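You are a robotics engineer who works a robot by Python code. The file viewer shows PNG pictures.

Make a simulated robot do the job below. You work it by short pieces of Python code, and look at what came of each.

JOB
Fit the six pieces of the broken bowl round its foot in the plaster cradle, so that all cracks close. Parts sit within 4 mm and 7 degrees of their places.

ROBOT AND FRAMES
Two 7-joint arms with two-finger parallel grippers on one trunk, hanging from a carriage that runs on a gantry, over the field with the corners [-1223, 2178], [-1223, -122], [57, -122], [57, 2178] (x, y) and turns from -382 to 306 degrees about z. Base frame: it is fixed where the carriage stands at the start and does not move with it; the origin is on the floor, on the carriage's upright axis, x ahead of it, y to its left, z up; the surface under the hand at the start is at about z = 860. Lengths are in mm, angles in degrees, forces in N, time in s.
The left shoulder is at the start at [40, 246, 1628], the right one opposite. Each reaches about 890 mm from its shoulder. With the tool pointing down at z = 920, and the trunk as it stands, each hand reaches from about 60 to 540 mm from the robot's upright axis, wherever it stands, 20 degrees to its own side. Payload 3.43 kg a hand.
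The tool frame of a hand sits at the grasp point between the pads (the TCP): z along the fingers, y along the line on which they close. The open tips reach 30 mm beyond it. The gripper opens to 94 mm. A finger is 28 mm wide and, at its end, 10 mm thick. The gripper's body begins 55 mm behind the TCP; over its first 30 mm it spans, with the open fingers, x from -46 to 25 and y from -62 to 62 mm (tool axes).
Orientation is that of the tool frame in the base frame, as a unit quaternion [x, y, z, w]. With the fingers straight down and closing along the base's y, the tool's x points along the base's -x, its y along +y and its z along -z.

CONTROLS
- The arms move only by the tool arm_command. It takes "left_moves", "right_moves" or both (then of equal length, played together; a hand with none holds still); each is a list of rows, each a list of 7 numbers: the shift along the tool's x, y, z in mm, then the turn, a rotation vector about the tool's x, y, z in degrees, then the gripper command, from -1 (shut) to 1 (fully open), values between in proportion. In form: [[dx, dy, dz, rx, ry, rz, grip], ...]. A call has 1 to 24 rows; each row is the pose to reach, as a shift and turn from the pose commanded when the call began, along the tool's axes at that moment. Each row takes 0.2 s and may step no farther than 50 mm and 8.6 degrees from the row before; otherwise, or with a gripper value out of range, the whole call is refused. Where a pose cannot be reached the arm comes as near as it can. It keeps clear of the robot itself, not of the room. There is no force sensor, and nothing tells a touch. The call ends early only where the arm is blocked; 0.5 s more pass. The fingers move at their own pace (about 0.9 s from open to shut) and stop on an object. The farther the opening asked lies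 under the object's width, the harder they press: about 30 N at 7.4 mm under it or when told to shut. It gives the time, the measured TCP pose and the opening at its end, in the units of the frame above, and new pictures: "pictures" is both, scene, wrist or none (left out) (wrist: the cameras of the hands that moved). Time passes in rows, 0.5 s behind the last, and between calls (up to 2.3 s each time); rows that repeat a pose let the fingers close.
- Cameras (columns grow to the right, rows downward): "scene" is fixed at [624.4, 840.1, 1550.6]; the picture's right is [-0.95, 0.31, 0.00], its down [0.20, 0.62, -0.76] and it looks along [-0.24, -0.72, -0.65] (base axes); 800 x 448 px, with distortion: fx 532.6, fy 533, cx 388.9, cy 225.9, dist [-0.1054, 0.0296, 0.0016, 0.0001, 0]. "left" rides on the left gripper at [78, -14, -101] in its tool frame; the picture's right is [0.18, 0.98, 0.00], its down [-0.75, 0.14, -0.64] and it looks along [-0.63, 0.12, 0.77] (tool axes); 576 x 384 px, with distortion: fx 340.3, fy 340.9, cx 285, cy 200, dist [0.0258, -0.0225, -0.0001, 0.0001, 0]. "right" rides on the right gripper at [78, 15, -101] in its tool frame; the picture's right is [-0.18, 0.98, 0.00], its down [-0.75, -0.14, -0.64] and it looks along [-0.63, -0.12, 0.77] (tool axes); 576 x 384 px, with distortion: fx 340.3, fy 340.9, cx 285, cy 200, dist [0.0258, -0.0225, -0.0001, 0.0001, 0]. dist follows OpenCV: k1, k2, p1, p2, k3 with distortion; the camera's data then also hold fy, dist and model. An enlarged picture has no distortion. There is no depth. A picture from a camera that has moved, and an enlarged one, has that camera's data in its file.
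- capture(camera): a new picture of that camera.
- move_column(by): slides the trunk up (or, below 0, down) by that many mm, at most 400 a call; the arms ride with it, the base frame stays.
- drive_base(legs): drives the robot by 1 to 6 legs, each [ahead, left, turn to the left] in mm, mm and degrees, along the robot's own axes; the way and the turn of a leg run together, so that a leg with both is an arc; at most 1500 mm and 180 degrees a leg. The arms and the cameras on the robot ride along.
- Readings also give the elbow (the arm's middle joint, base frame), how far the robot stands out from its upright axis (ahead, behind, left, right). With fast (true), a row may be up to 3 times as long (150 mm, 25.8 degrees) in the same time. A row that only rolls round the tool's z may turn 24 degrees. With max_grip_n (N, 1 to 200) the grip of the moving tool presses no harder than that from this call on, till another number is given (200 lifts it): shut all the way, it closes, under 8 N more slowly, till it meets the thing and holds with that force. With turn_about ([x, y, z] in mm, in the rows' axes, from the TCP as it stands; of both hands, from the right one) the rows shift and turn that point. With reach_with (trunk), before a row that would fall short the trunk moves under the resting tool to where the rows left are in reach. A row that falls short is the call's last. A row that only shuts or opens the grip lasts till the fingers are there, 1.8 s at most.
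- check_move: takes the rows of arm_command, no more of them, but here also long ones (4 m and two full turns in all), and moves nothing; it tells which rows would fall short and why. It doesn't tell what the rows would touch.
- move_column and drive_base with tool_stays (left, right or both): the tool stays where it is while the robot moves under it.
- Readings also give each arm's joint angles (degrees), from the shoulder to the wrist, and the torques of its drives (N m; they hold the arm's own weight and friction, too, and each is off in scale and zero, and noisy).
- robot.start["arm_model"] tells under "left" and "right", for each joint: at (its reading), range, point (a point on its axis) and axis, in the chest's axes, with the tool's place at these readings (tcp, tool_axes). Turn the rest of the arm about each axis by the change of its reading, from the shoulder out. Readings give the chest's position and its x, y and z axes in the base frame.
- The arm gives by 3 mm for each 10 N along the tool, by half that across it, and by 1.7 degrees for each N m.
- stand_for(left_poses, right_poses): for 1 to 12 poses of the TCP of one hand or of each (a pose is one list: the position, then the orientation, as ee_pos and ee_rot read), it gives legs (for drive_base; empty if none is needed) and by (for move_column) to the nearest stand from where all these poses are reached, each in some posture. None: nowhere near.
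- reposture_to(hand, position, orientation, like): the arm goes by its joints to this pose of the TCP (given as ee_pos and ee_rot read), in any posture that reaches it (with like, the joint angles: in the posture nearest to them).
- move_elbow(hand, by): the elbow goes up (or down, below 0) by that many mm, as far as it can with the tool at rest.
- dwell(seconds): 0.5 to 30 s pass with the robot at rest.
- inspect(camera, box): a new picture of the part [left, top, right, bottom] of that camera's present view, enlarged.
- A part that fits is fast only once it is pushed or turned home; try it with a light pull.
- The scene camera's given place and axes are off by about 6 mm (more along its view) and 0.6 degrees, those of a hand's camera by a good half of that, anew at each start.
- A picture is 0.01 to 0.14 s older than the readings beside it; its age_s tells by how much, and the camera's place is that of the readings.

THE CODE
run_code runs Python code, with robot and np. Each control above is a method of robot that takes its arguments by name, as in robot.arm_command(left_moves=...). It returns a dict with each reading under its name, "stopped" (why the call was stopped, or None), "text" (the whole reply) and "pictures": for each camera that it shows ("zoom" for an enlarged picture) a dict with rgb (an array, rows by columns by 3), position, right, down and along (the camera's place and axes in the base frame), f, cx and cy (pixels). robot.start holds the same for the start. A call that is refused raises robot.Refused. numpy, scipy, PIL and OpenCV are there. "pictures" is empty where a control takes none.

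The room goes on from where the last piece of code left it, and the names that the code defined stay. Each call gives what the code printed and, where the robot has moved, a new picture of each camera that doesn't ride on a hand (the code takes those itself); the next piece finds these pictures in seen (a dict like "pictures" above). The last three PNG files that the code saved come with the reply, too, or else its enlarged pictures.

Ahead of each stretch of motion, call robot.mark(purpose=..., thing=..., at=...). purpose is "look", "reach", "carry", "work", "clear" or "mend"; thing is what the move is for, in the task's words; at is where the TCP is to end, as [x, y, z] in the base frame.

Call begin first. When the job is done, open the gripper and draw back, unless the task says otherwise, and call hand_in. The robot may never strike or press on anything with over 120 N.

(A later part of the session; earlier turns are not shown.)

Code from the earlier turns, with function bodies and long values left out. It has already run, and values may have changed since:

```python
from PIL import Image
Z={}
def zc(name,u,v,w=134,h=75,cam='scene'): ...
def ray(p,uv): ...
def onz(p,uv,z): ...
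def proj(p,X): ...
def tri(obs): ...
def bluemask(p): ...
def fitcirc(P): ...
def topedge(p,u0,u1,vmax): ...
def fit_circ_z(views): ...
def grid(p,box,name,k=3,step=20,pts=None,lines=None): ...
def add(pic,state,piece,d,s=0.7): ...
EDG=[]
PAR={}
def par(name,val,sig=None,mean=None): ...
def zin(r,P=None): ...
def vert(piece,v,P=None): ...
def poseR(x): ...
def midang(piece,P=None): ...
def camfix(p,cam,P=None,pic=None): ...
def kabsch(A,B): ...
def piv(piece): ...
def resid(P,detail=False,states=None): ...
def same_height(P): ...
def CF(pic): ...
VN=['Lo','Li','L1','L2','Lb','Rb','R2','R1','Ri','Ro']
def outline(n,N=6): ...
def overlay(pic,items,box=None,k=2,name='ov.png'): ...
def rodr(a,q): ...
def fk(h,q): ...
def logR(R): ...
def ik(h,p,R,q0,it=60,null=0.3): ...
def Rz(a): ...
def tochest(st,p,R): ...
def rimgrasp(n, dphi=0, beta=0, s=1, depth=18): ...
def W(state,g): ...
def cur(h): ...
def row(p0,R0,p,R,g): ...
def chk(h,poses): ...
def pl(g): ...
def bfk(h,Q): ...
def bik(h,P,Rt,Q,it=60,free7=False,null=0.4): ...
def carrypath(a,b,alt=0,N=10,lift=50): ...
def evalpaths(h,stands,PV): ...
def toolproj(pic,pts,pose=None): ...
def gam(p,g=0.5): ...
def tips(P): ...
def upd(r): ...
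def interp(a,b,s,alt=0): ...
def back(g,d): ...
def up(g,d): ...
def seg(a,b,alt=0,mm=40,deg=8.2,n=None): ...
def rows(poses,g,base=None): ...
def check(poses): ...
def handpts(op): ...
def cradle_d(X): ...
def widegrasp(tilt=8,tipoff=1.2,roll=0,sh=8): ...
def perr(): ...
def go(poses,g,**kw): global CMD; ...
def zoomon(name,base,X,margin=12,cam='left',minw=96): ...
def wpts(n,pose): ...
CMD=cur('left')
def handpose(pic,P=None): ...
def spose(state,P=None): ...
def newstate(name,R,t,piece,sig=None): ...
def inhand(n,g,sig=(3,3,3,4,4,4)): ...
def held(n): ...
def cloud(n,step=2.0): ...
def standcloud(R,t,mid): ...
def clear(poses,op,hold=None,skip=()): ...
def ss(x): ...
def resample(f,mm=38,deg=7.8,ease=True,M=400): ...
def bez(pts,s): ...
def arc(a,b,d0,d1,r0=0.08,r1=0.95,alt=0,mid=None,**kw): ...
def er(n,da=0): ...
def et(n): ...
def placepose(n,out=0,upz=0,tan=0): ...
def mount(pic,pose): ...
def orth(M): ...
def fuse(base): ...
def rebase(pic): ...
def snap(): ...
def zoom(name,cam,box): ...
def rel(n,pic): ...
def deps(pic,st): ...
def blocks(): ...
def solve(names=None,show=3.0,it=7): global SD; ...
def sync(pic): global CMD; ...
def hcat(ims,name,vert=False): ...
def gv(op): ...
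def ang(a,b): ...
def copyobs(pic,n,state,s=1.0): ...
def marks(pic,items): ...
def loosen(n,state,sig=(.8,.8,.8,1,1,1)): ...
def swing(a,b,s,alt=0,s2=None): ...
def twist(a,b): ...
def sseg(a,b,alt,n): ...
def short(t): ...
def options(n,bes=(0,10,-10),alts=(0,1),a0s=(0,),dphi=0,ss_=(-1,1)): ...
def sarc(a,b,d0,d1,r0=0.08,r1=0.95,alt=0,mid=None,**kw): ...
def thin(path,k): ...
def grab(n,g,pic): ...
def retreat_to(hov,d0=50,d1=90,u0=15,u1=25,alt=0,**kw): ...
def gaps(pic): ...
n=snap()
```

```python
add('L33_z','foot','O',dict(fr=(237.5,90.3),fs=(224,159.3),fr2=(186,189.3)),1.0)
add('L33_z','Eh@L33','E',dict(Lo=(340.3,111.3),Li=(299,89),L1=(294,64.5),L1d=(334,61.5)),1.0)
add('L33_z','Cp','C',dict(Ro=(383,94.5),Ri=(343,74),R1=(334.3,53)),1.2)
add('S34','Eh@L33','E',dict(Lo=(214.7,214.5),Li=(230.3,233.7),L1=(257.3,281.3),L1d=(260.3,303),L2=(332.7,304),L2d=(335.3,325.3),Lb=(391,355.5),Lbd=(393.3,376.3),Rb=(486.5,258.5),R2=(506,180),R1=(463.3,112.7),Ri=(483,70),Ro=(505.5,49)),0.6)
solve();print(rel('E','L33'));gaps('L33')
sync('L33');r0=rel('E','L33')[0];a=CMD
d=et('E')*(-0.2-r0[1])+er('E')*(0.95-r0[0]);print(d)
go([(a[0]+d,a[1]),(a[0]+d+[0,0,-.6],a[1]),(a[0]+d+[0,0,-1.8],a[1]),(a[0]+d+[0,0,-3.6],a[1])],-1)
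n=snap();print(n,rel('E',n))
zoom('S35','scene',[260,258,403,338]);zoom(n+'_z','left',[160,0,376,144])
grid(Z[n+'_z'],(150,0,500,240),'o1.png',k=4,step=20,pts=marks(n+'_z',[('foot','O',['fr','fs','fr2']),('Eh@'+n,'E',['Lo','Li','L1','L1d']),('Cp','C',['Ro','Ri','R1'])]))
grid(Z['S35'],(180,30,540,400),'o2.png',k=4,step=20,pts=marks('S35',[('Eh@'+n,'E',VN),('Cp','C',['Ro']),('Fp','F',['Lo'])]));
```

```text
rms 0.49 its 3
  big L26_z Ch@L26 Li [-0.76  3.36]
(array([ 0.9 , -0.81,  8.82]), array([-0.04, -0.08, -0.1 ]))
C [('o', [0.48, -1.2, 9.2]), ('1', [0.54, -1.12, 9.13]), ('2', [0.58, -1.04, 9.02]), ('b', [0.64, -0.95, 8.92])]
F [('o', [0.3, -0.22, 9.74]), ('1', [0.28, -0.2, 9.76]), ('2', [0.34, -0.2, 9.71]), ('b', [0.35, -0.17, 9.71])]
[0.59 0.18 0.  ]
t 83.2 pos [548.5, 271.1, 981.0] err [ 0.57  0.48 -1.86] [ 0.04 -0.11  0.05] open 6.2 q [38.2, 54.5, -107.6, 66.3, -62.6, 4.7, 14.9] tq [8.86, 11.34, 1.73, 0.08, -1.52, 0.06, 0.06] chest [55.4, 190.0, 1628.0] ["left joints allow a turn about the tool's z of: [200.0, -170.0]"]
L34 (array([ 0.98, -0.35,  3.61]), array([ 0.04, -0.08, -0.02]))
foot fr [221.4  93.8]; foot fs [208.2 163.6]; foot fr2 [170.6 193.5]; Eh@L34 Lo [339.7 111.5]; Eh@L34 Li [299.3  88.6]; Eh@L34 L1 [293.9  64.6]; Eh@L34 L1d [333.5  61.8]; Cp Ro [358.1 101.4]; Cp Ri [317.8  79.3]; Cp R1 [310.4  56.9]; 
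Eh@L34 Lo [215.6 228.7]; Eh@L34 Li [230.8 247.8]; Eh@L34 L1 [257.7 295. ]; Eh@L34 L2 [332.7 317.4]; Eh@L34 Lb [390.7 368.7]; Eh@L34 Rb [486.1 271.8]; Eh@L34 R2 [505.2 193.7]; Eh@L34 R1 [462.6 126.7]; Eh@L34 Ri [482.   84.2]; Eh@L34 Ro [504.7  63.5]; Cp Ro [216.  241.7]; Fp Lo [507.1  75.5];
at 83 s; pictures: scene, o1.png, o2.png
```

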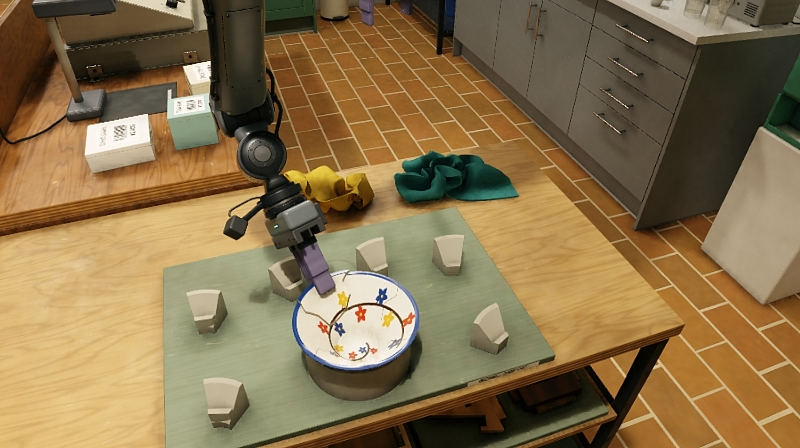

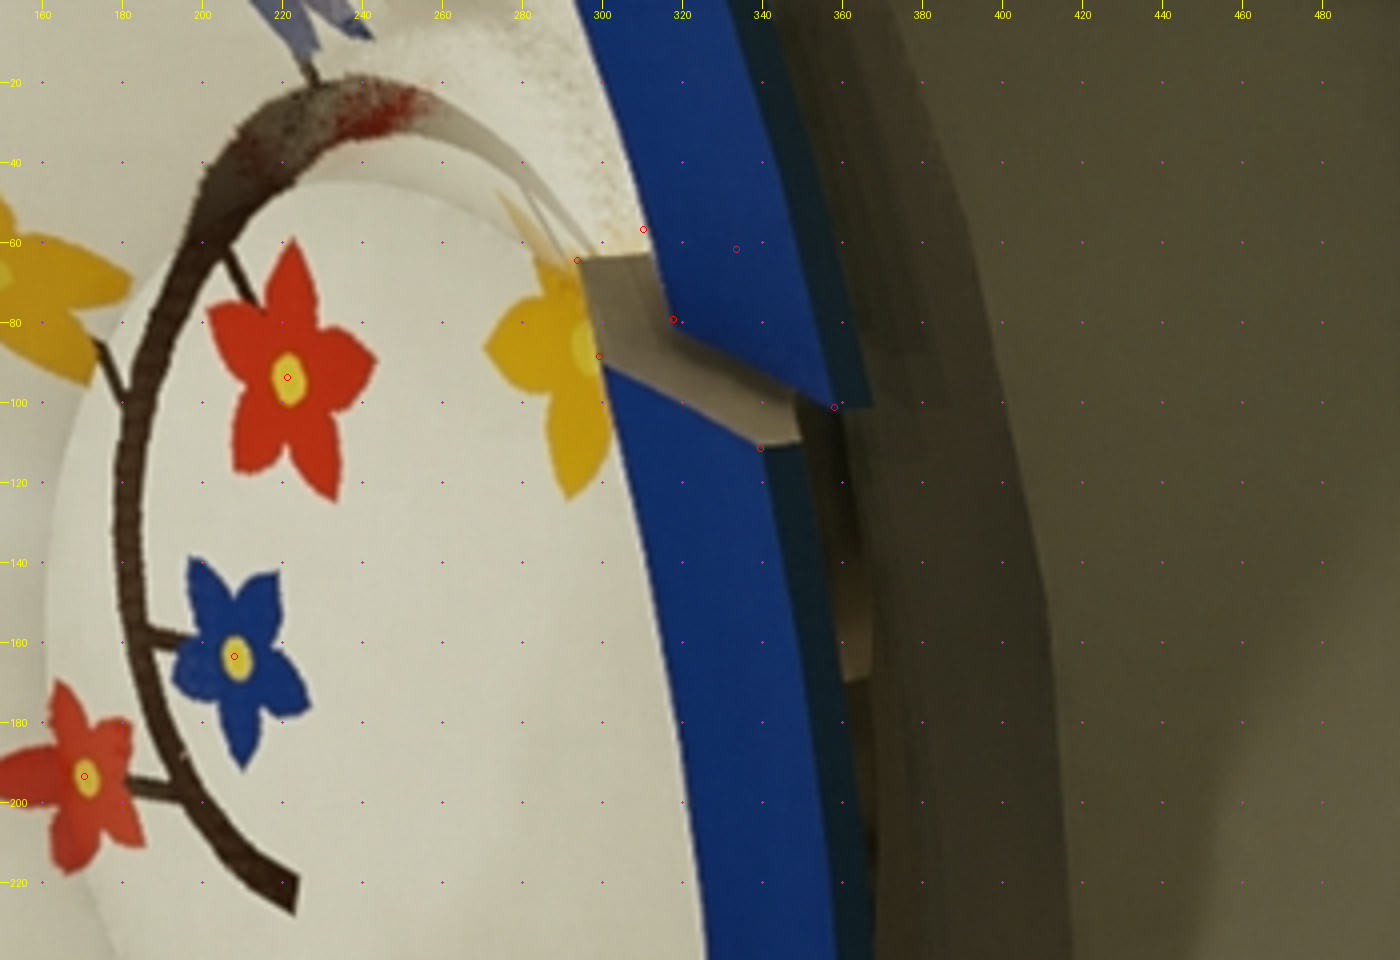

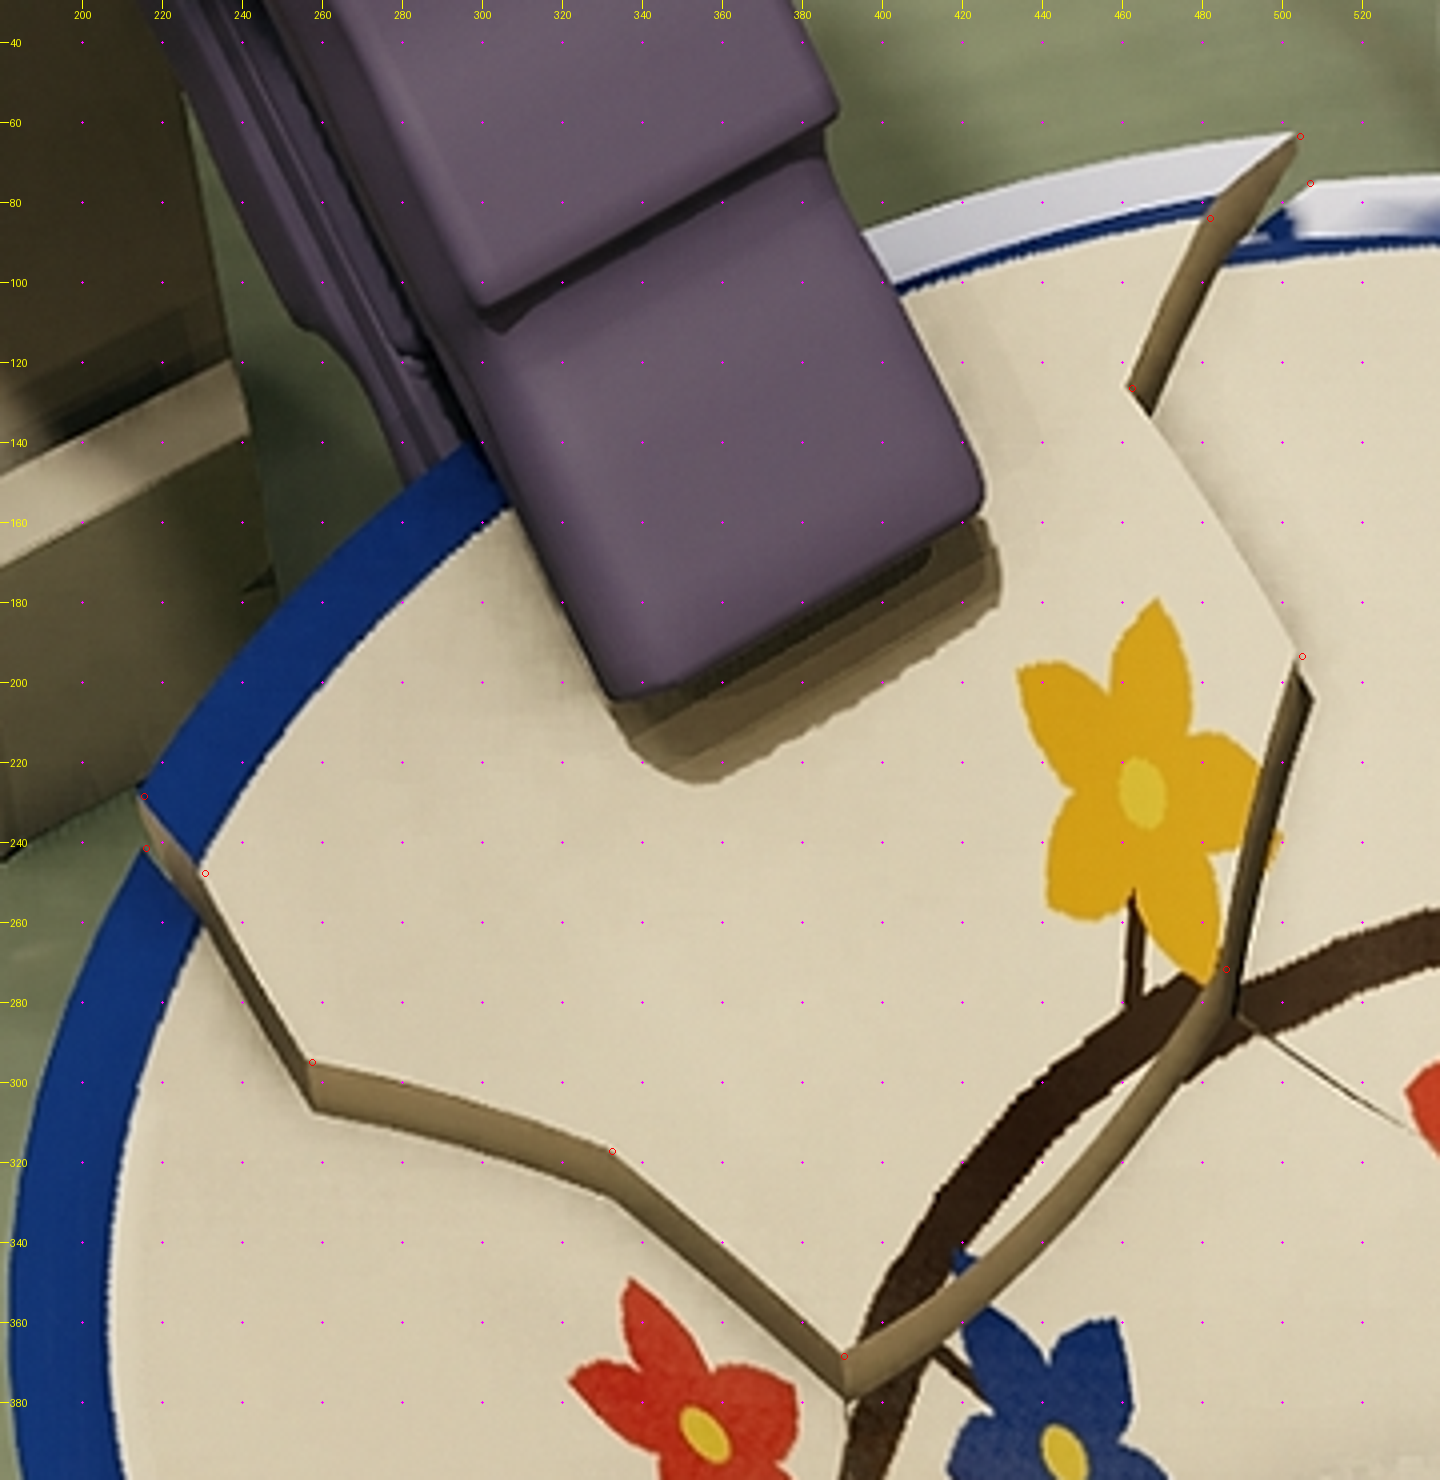

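```python
add('L34_z','foot','O',dict(fr=(221.7,94.2),fs=(208.7,164),fr2=(171,193.8)),1.0)
add('L34_z','Cp','C',dict(Ro=(358,102),Ri=(318,81)),1.2)
add('S35','Eh@L34','E',dict(Lo=(213.5,227.7),Li=(229,247),L1=(256,294.7),L2=(331.3,317),Lb=(389.7,368.5),R2=(503.7,193.3),R1=(461,126),Ro=(503.3,62.3)),0.6)
solve();print(rel('E','L34'));sync('L34');r0=rel('E','L34')[0];a=CMD
d=er('E')*(0.45-r0[0])+[0,0,-r0[2]]+et('E')*(-.1-r0[1])*.5;print(d)
go([(a[0]+d*.55,a[1]),(a[0]+d,a[1])],-1)
n=snap();print(n,rel('E',n))
zoom('S36','scene',[260,258,403,338])
grid(Z['S36'],(180,30,540,400),'o2.png',k=3,step=0);
```

```text
rms 0.49 its 3
  big L26_z Ch@L26 Li [-0.75  3.38]
(array([ 1.17, -0.06,  3.91]), array([ 0.01, -0.04, -0.02]))
[-0.29  0.66 -3.91]
t 83.9 pos [548.6, 271.2, 976.9] err [ 0.76  0.08 -0.67] [-0.02 -0.01 -0.16] open 6.2 q [37.8, 53.9, -107.7, 65.3, -62.3, 5.0, 14.6] tq [8.59, 11.21, 1.61, 0.02, -1.51, 0.07, 0.05] chest [55.5, 190.0, 1628.0] ["left joints allow a turn about the tool's z of: [200.0, -170.0]"]
L35 (array([0.76, 0.43, 0.09]), array([ 0.01, -0.09, -0.11]))
at 84 s; pictures: scene, o2.png
```

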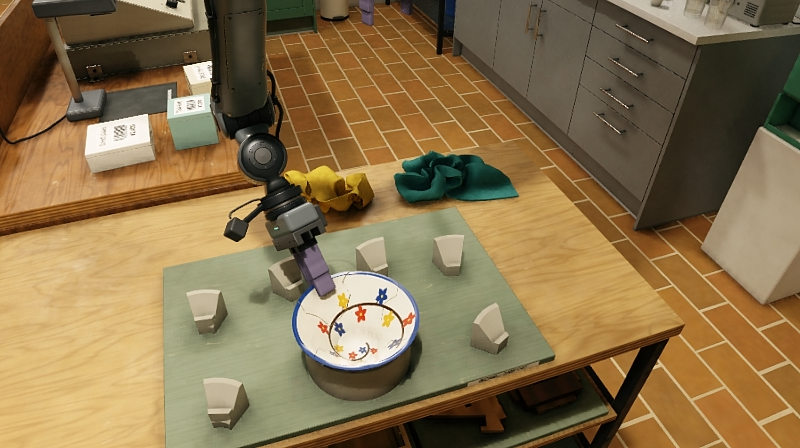

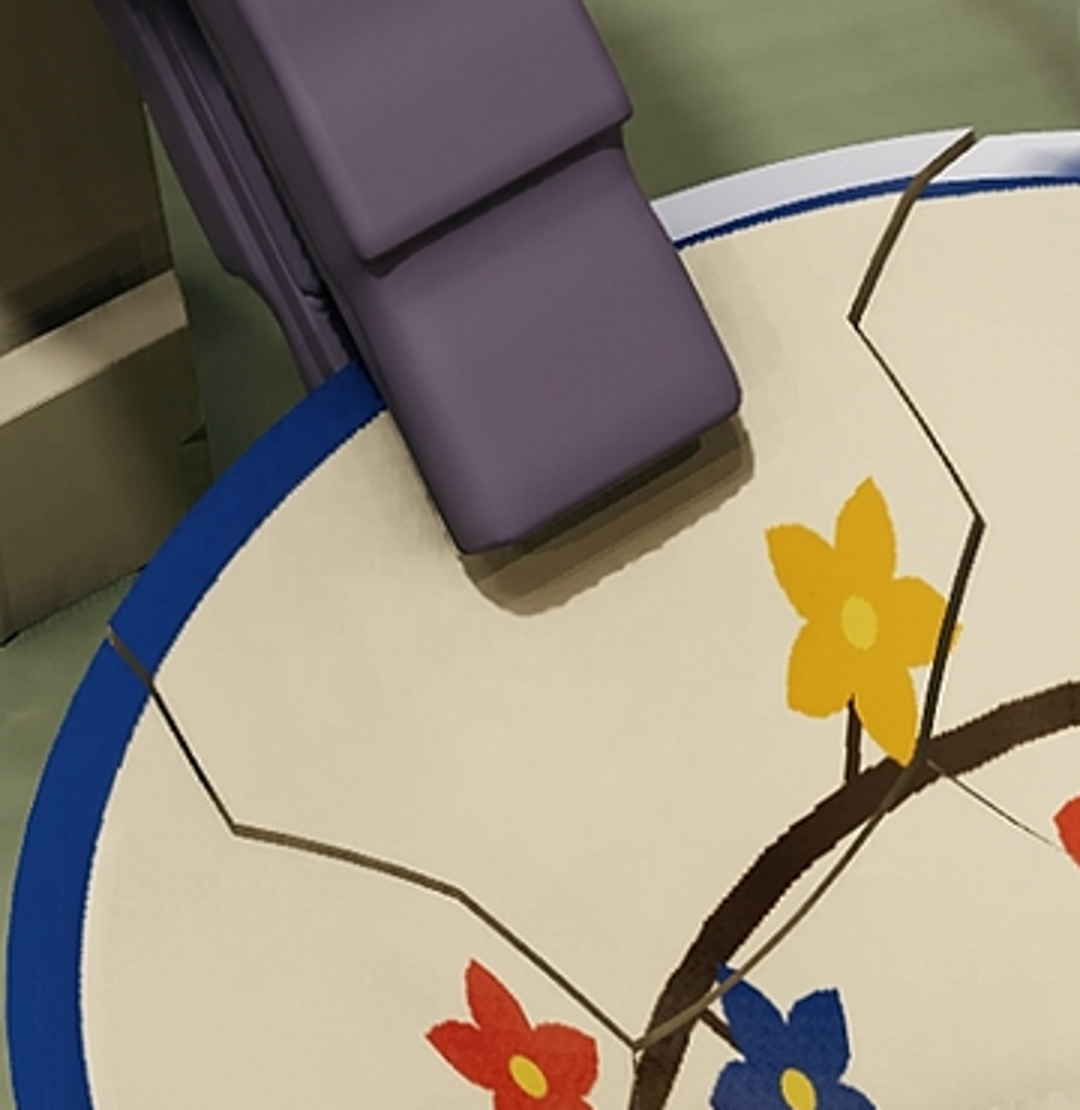

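```python
b1=back(CMD,30);end=up(back(CMD,95),55)
path=[back(CMD,10),b1]+[(bez([b1[0],back(CMD,70)[0],end[0]],s),CMD[1]) for s in(.25,.5,.75,.92,1)]
print(short(check(path)))
robot.mark(purpose='clear',thing='the bowl piece with the yellow flower',at=[float(v) for v in end[0]])
go([CMD],gv(28))
go(path,[gv(28),gv(28),0,.6,1,1,1])
zoom('S37','scene',[262,264,452,370])
Image.fromarray(Z['S37']['rgb']).resize((1600,896),Image.BICUBIC).save('o1.png')
overlay('S37',[(k,spose('foot')) for k in 'ABCDEF'],name='o2.png')
n=snap();overlay(n,[(k,spose('foot')) for k in 'ABCDEF'],name='o3.png');
```

```text
every row is in reach
t 84.6 pos [548.6, 271.4, 976.9] err [ 0.76  0.28 -0.67] [-0.02 -0.01 -0.16] open 28.5 q [37.8, 53.9, -107.7, 65.3, -62.3, 4.9, 14.6] tq [9.48, 10.88, 2.04, 0.12, -1.52, 0.16, 0.1] chest [55.5, 190.1, 1628.0] ["left joints allow a turn about the tool's z of: [200.0, -170.0]"]
t 86.5 pos [570.8, 213.8, 1104.6] err [-0.29 -0.16 -0.21] [-0.05  0.17 -0.33] open 94.0 q [57.0, 66.4, -109.3, 86.2, -77.7, 4.0, 20.5] tq [10.08, 8.12, 4.27, 0.47, -1.52, 0.3, 0.03] chest [55.3, 190.7, 1628.6] ["left joints allow a turn about the tool's z of: [200.0, -150.0]"]
at 86 s; pictures: scene, o1.png, o2.png, o3.png
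```

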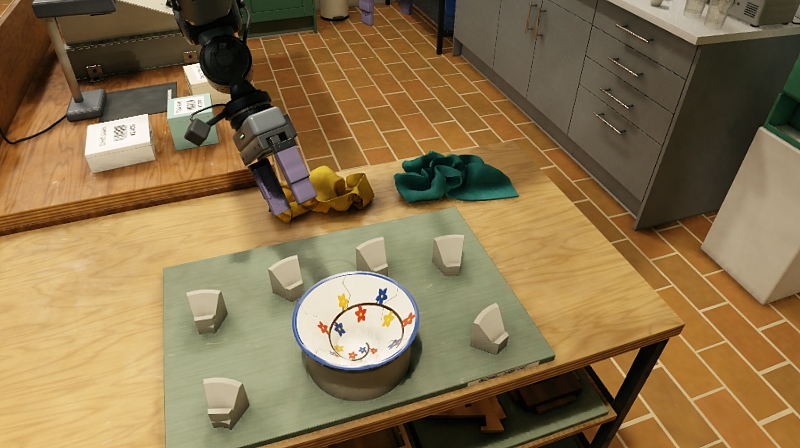

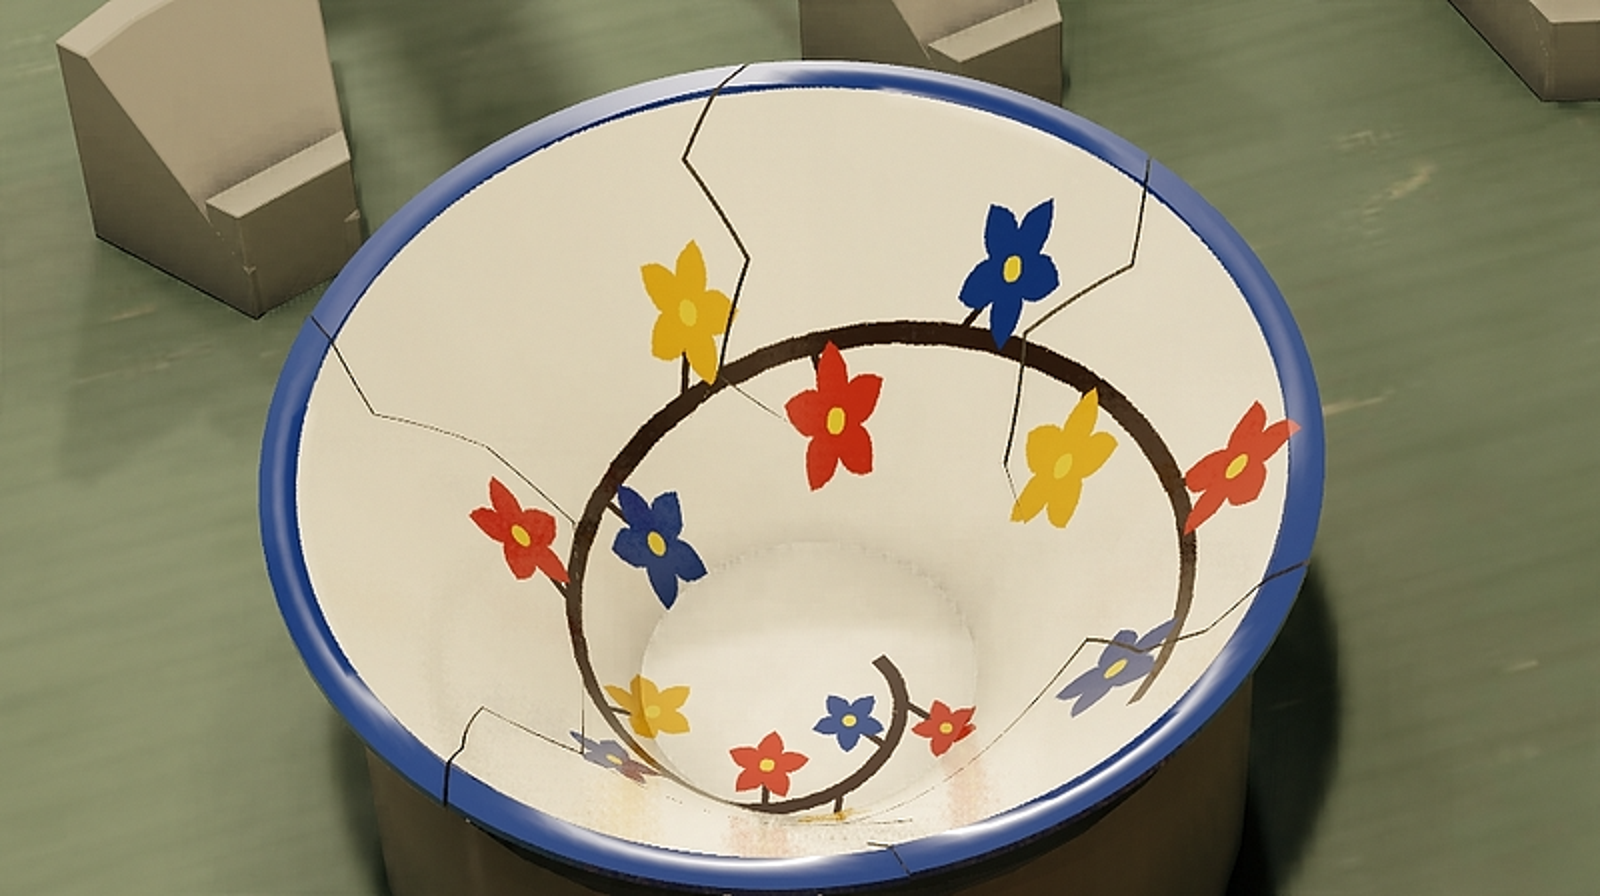

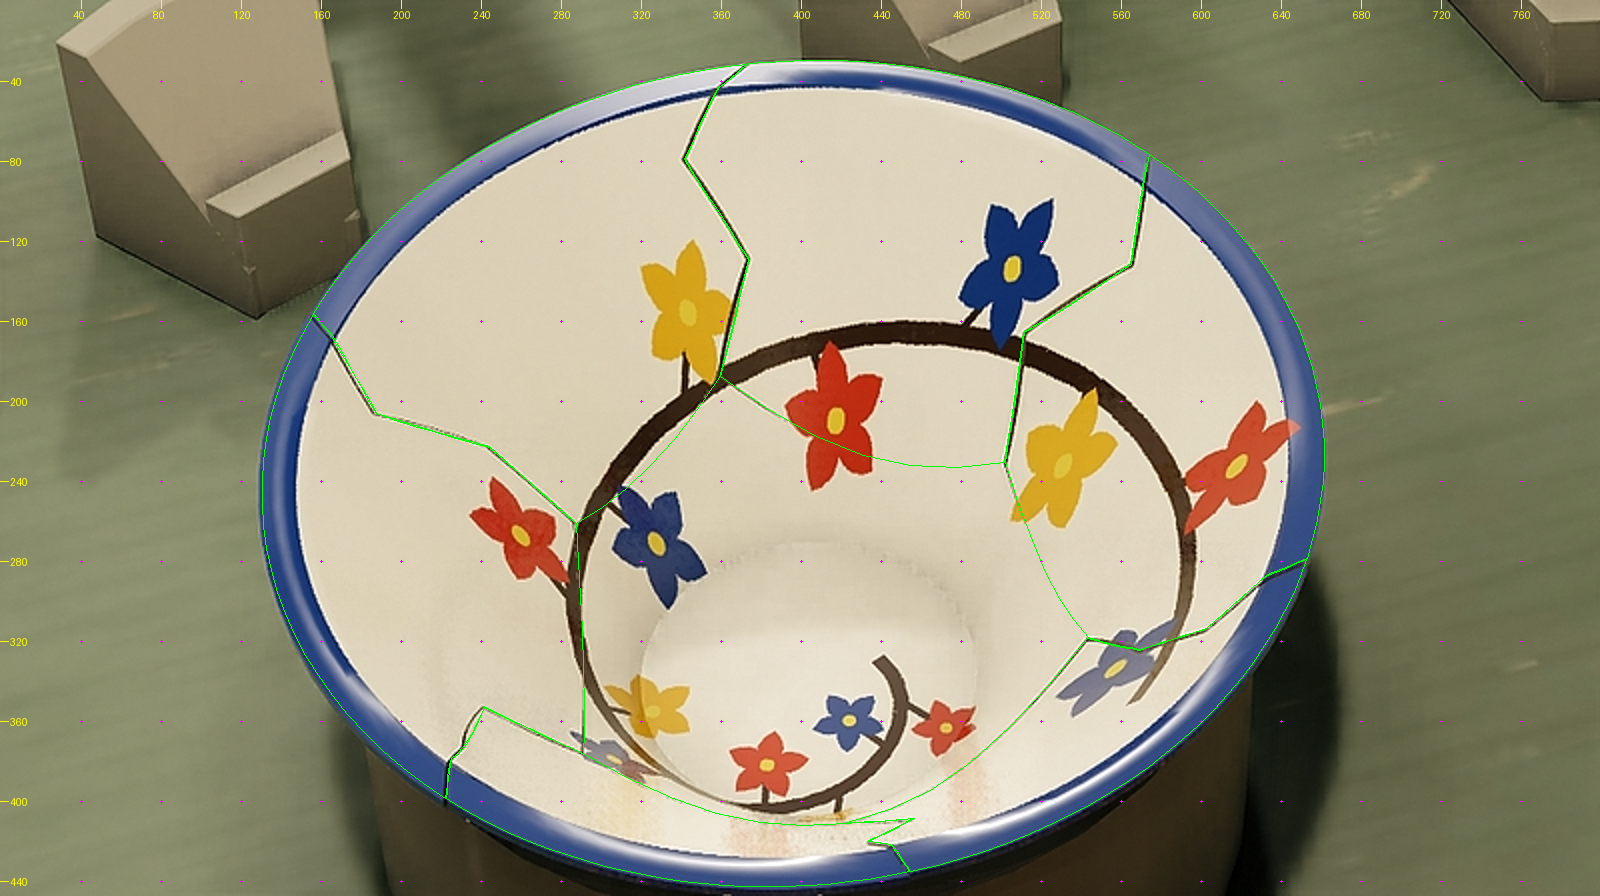

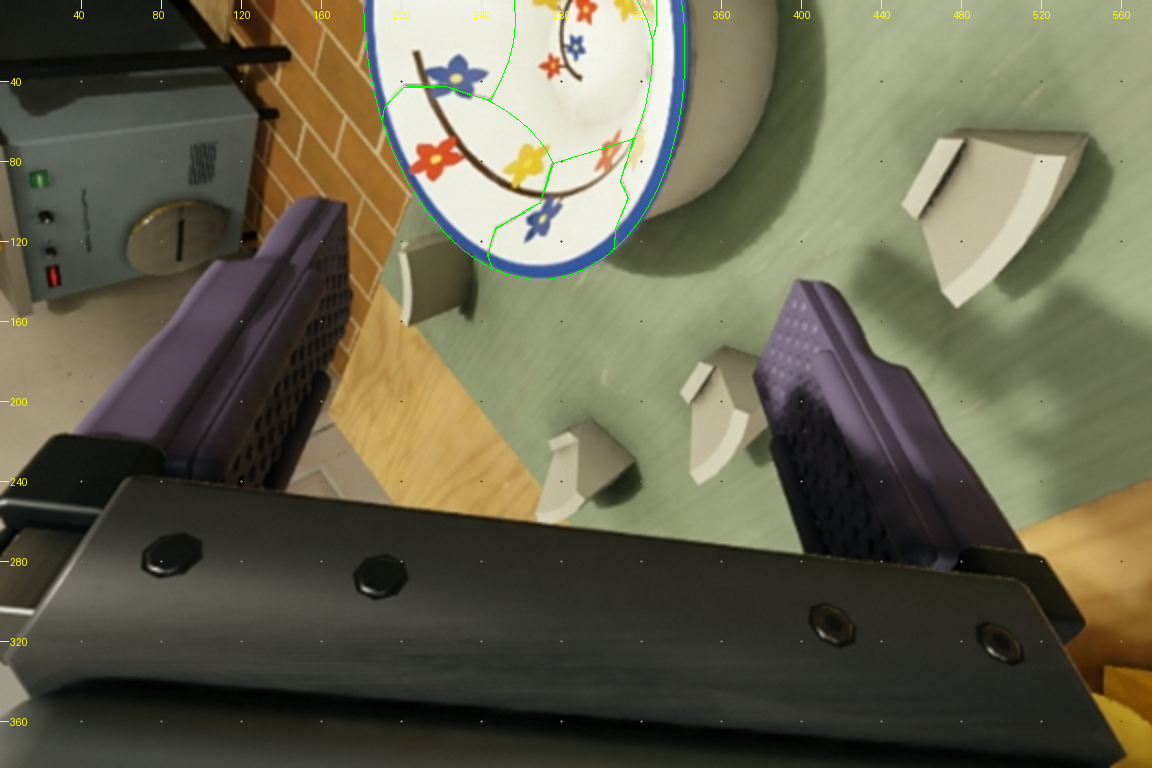

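Request:
hand_in()

```text
Handed in.
```

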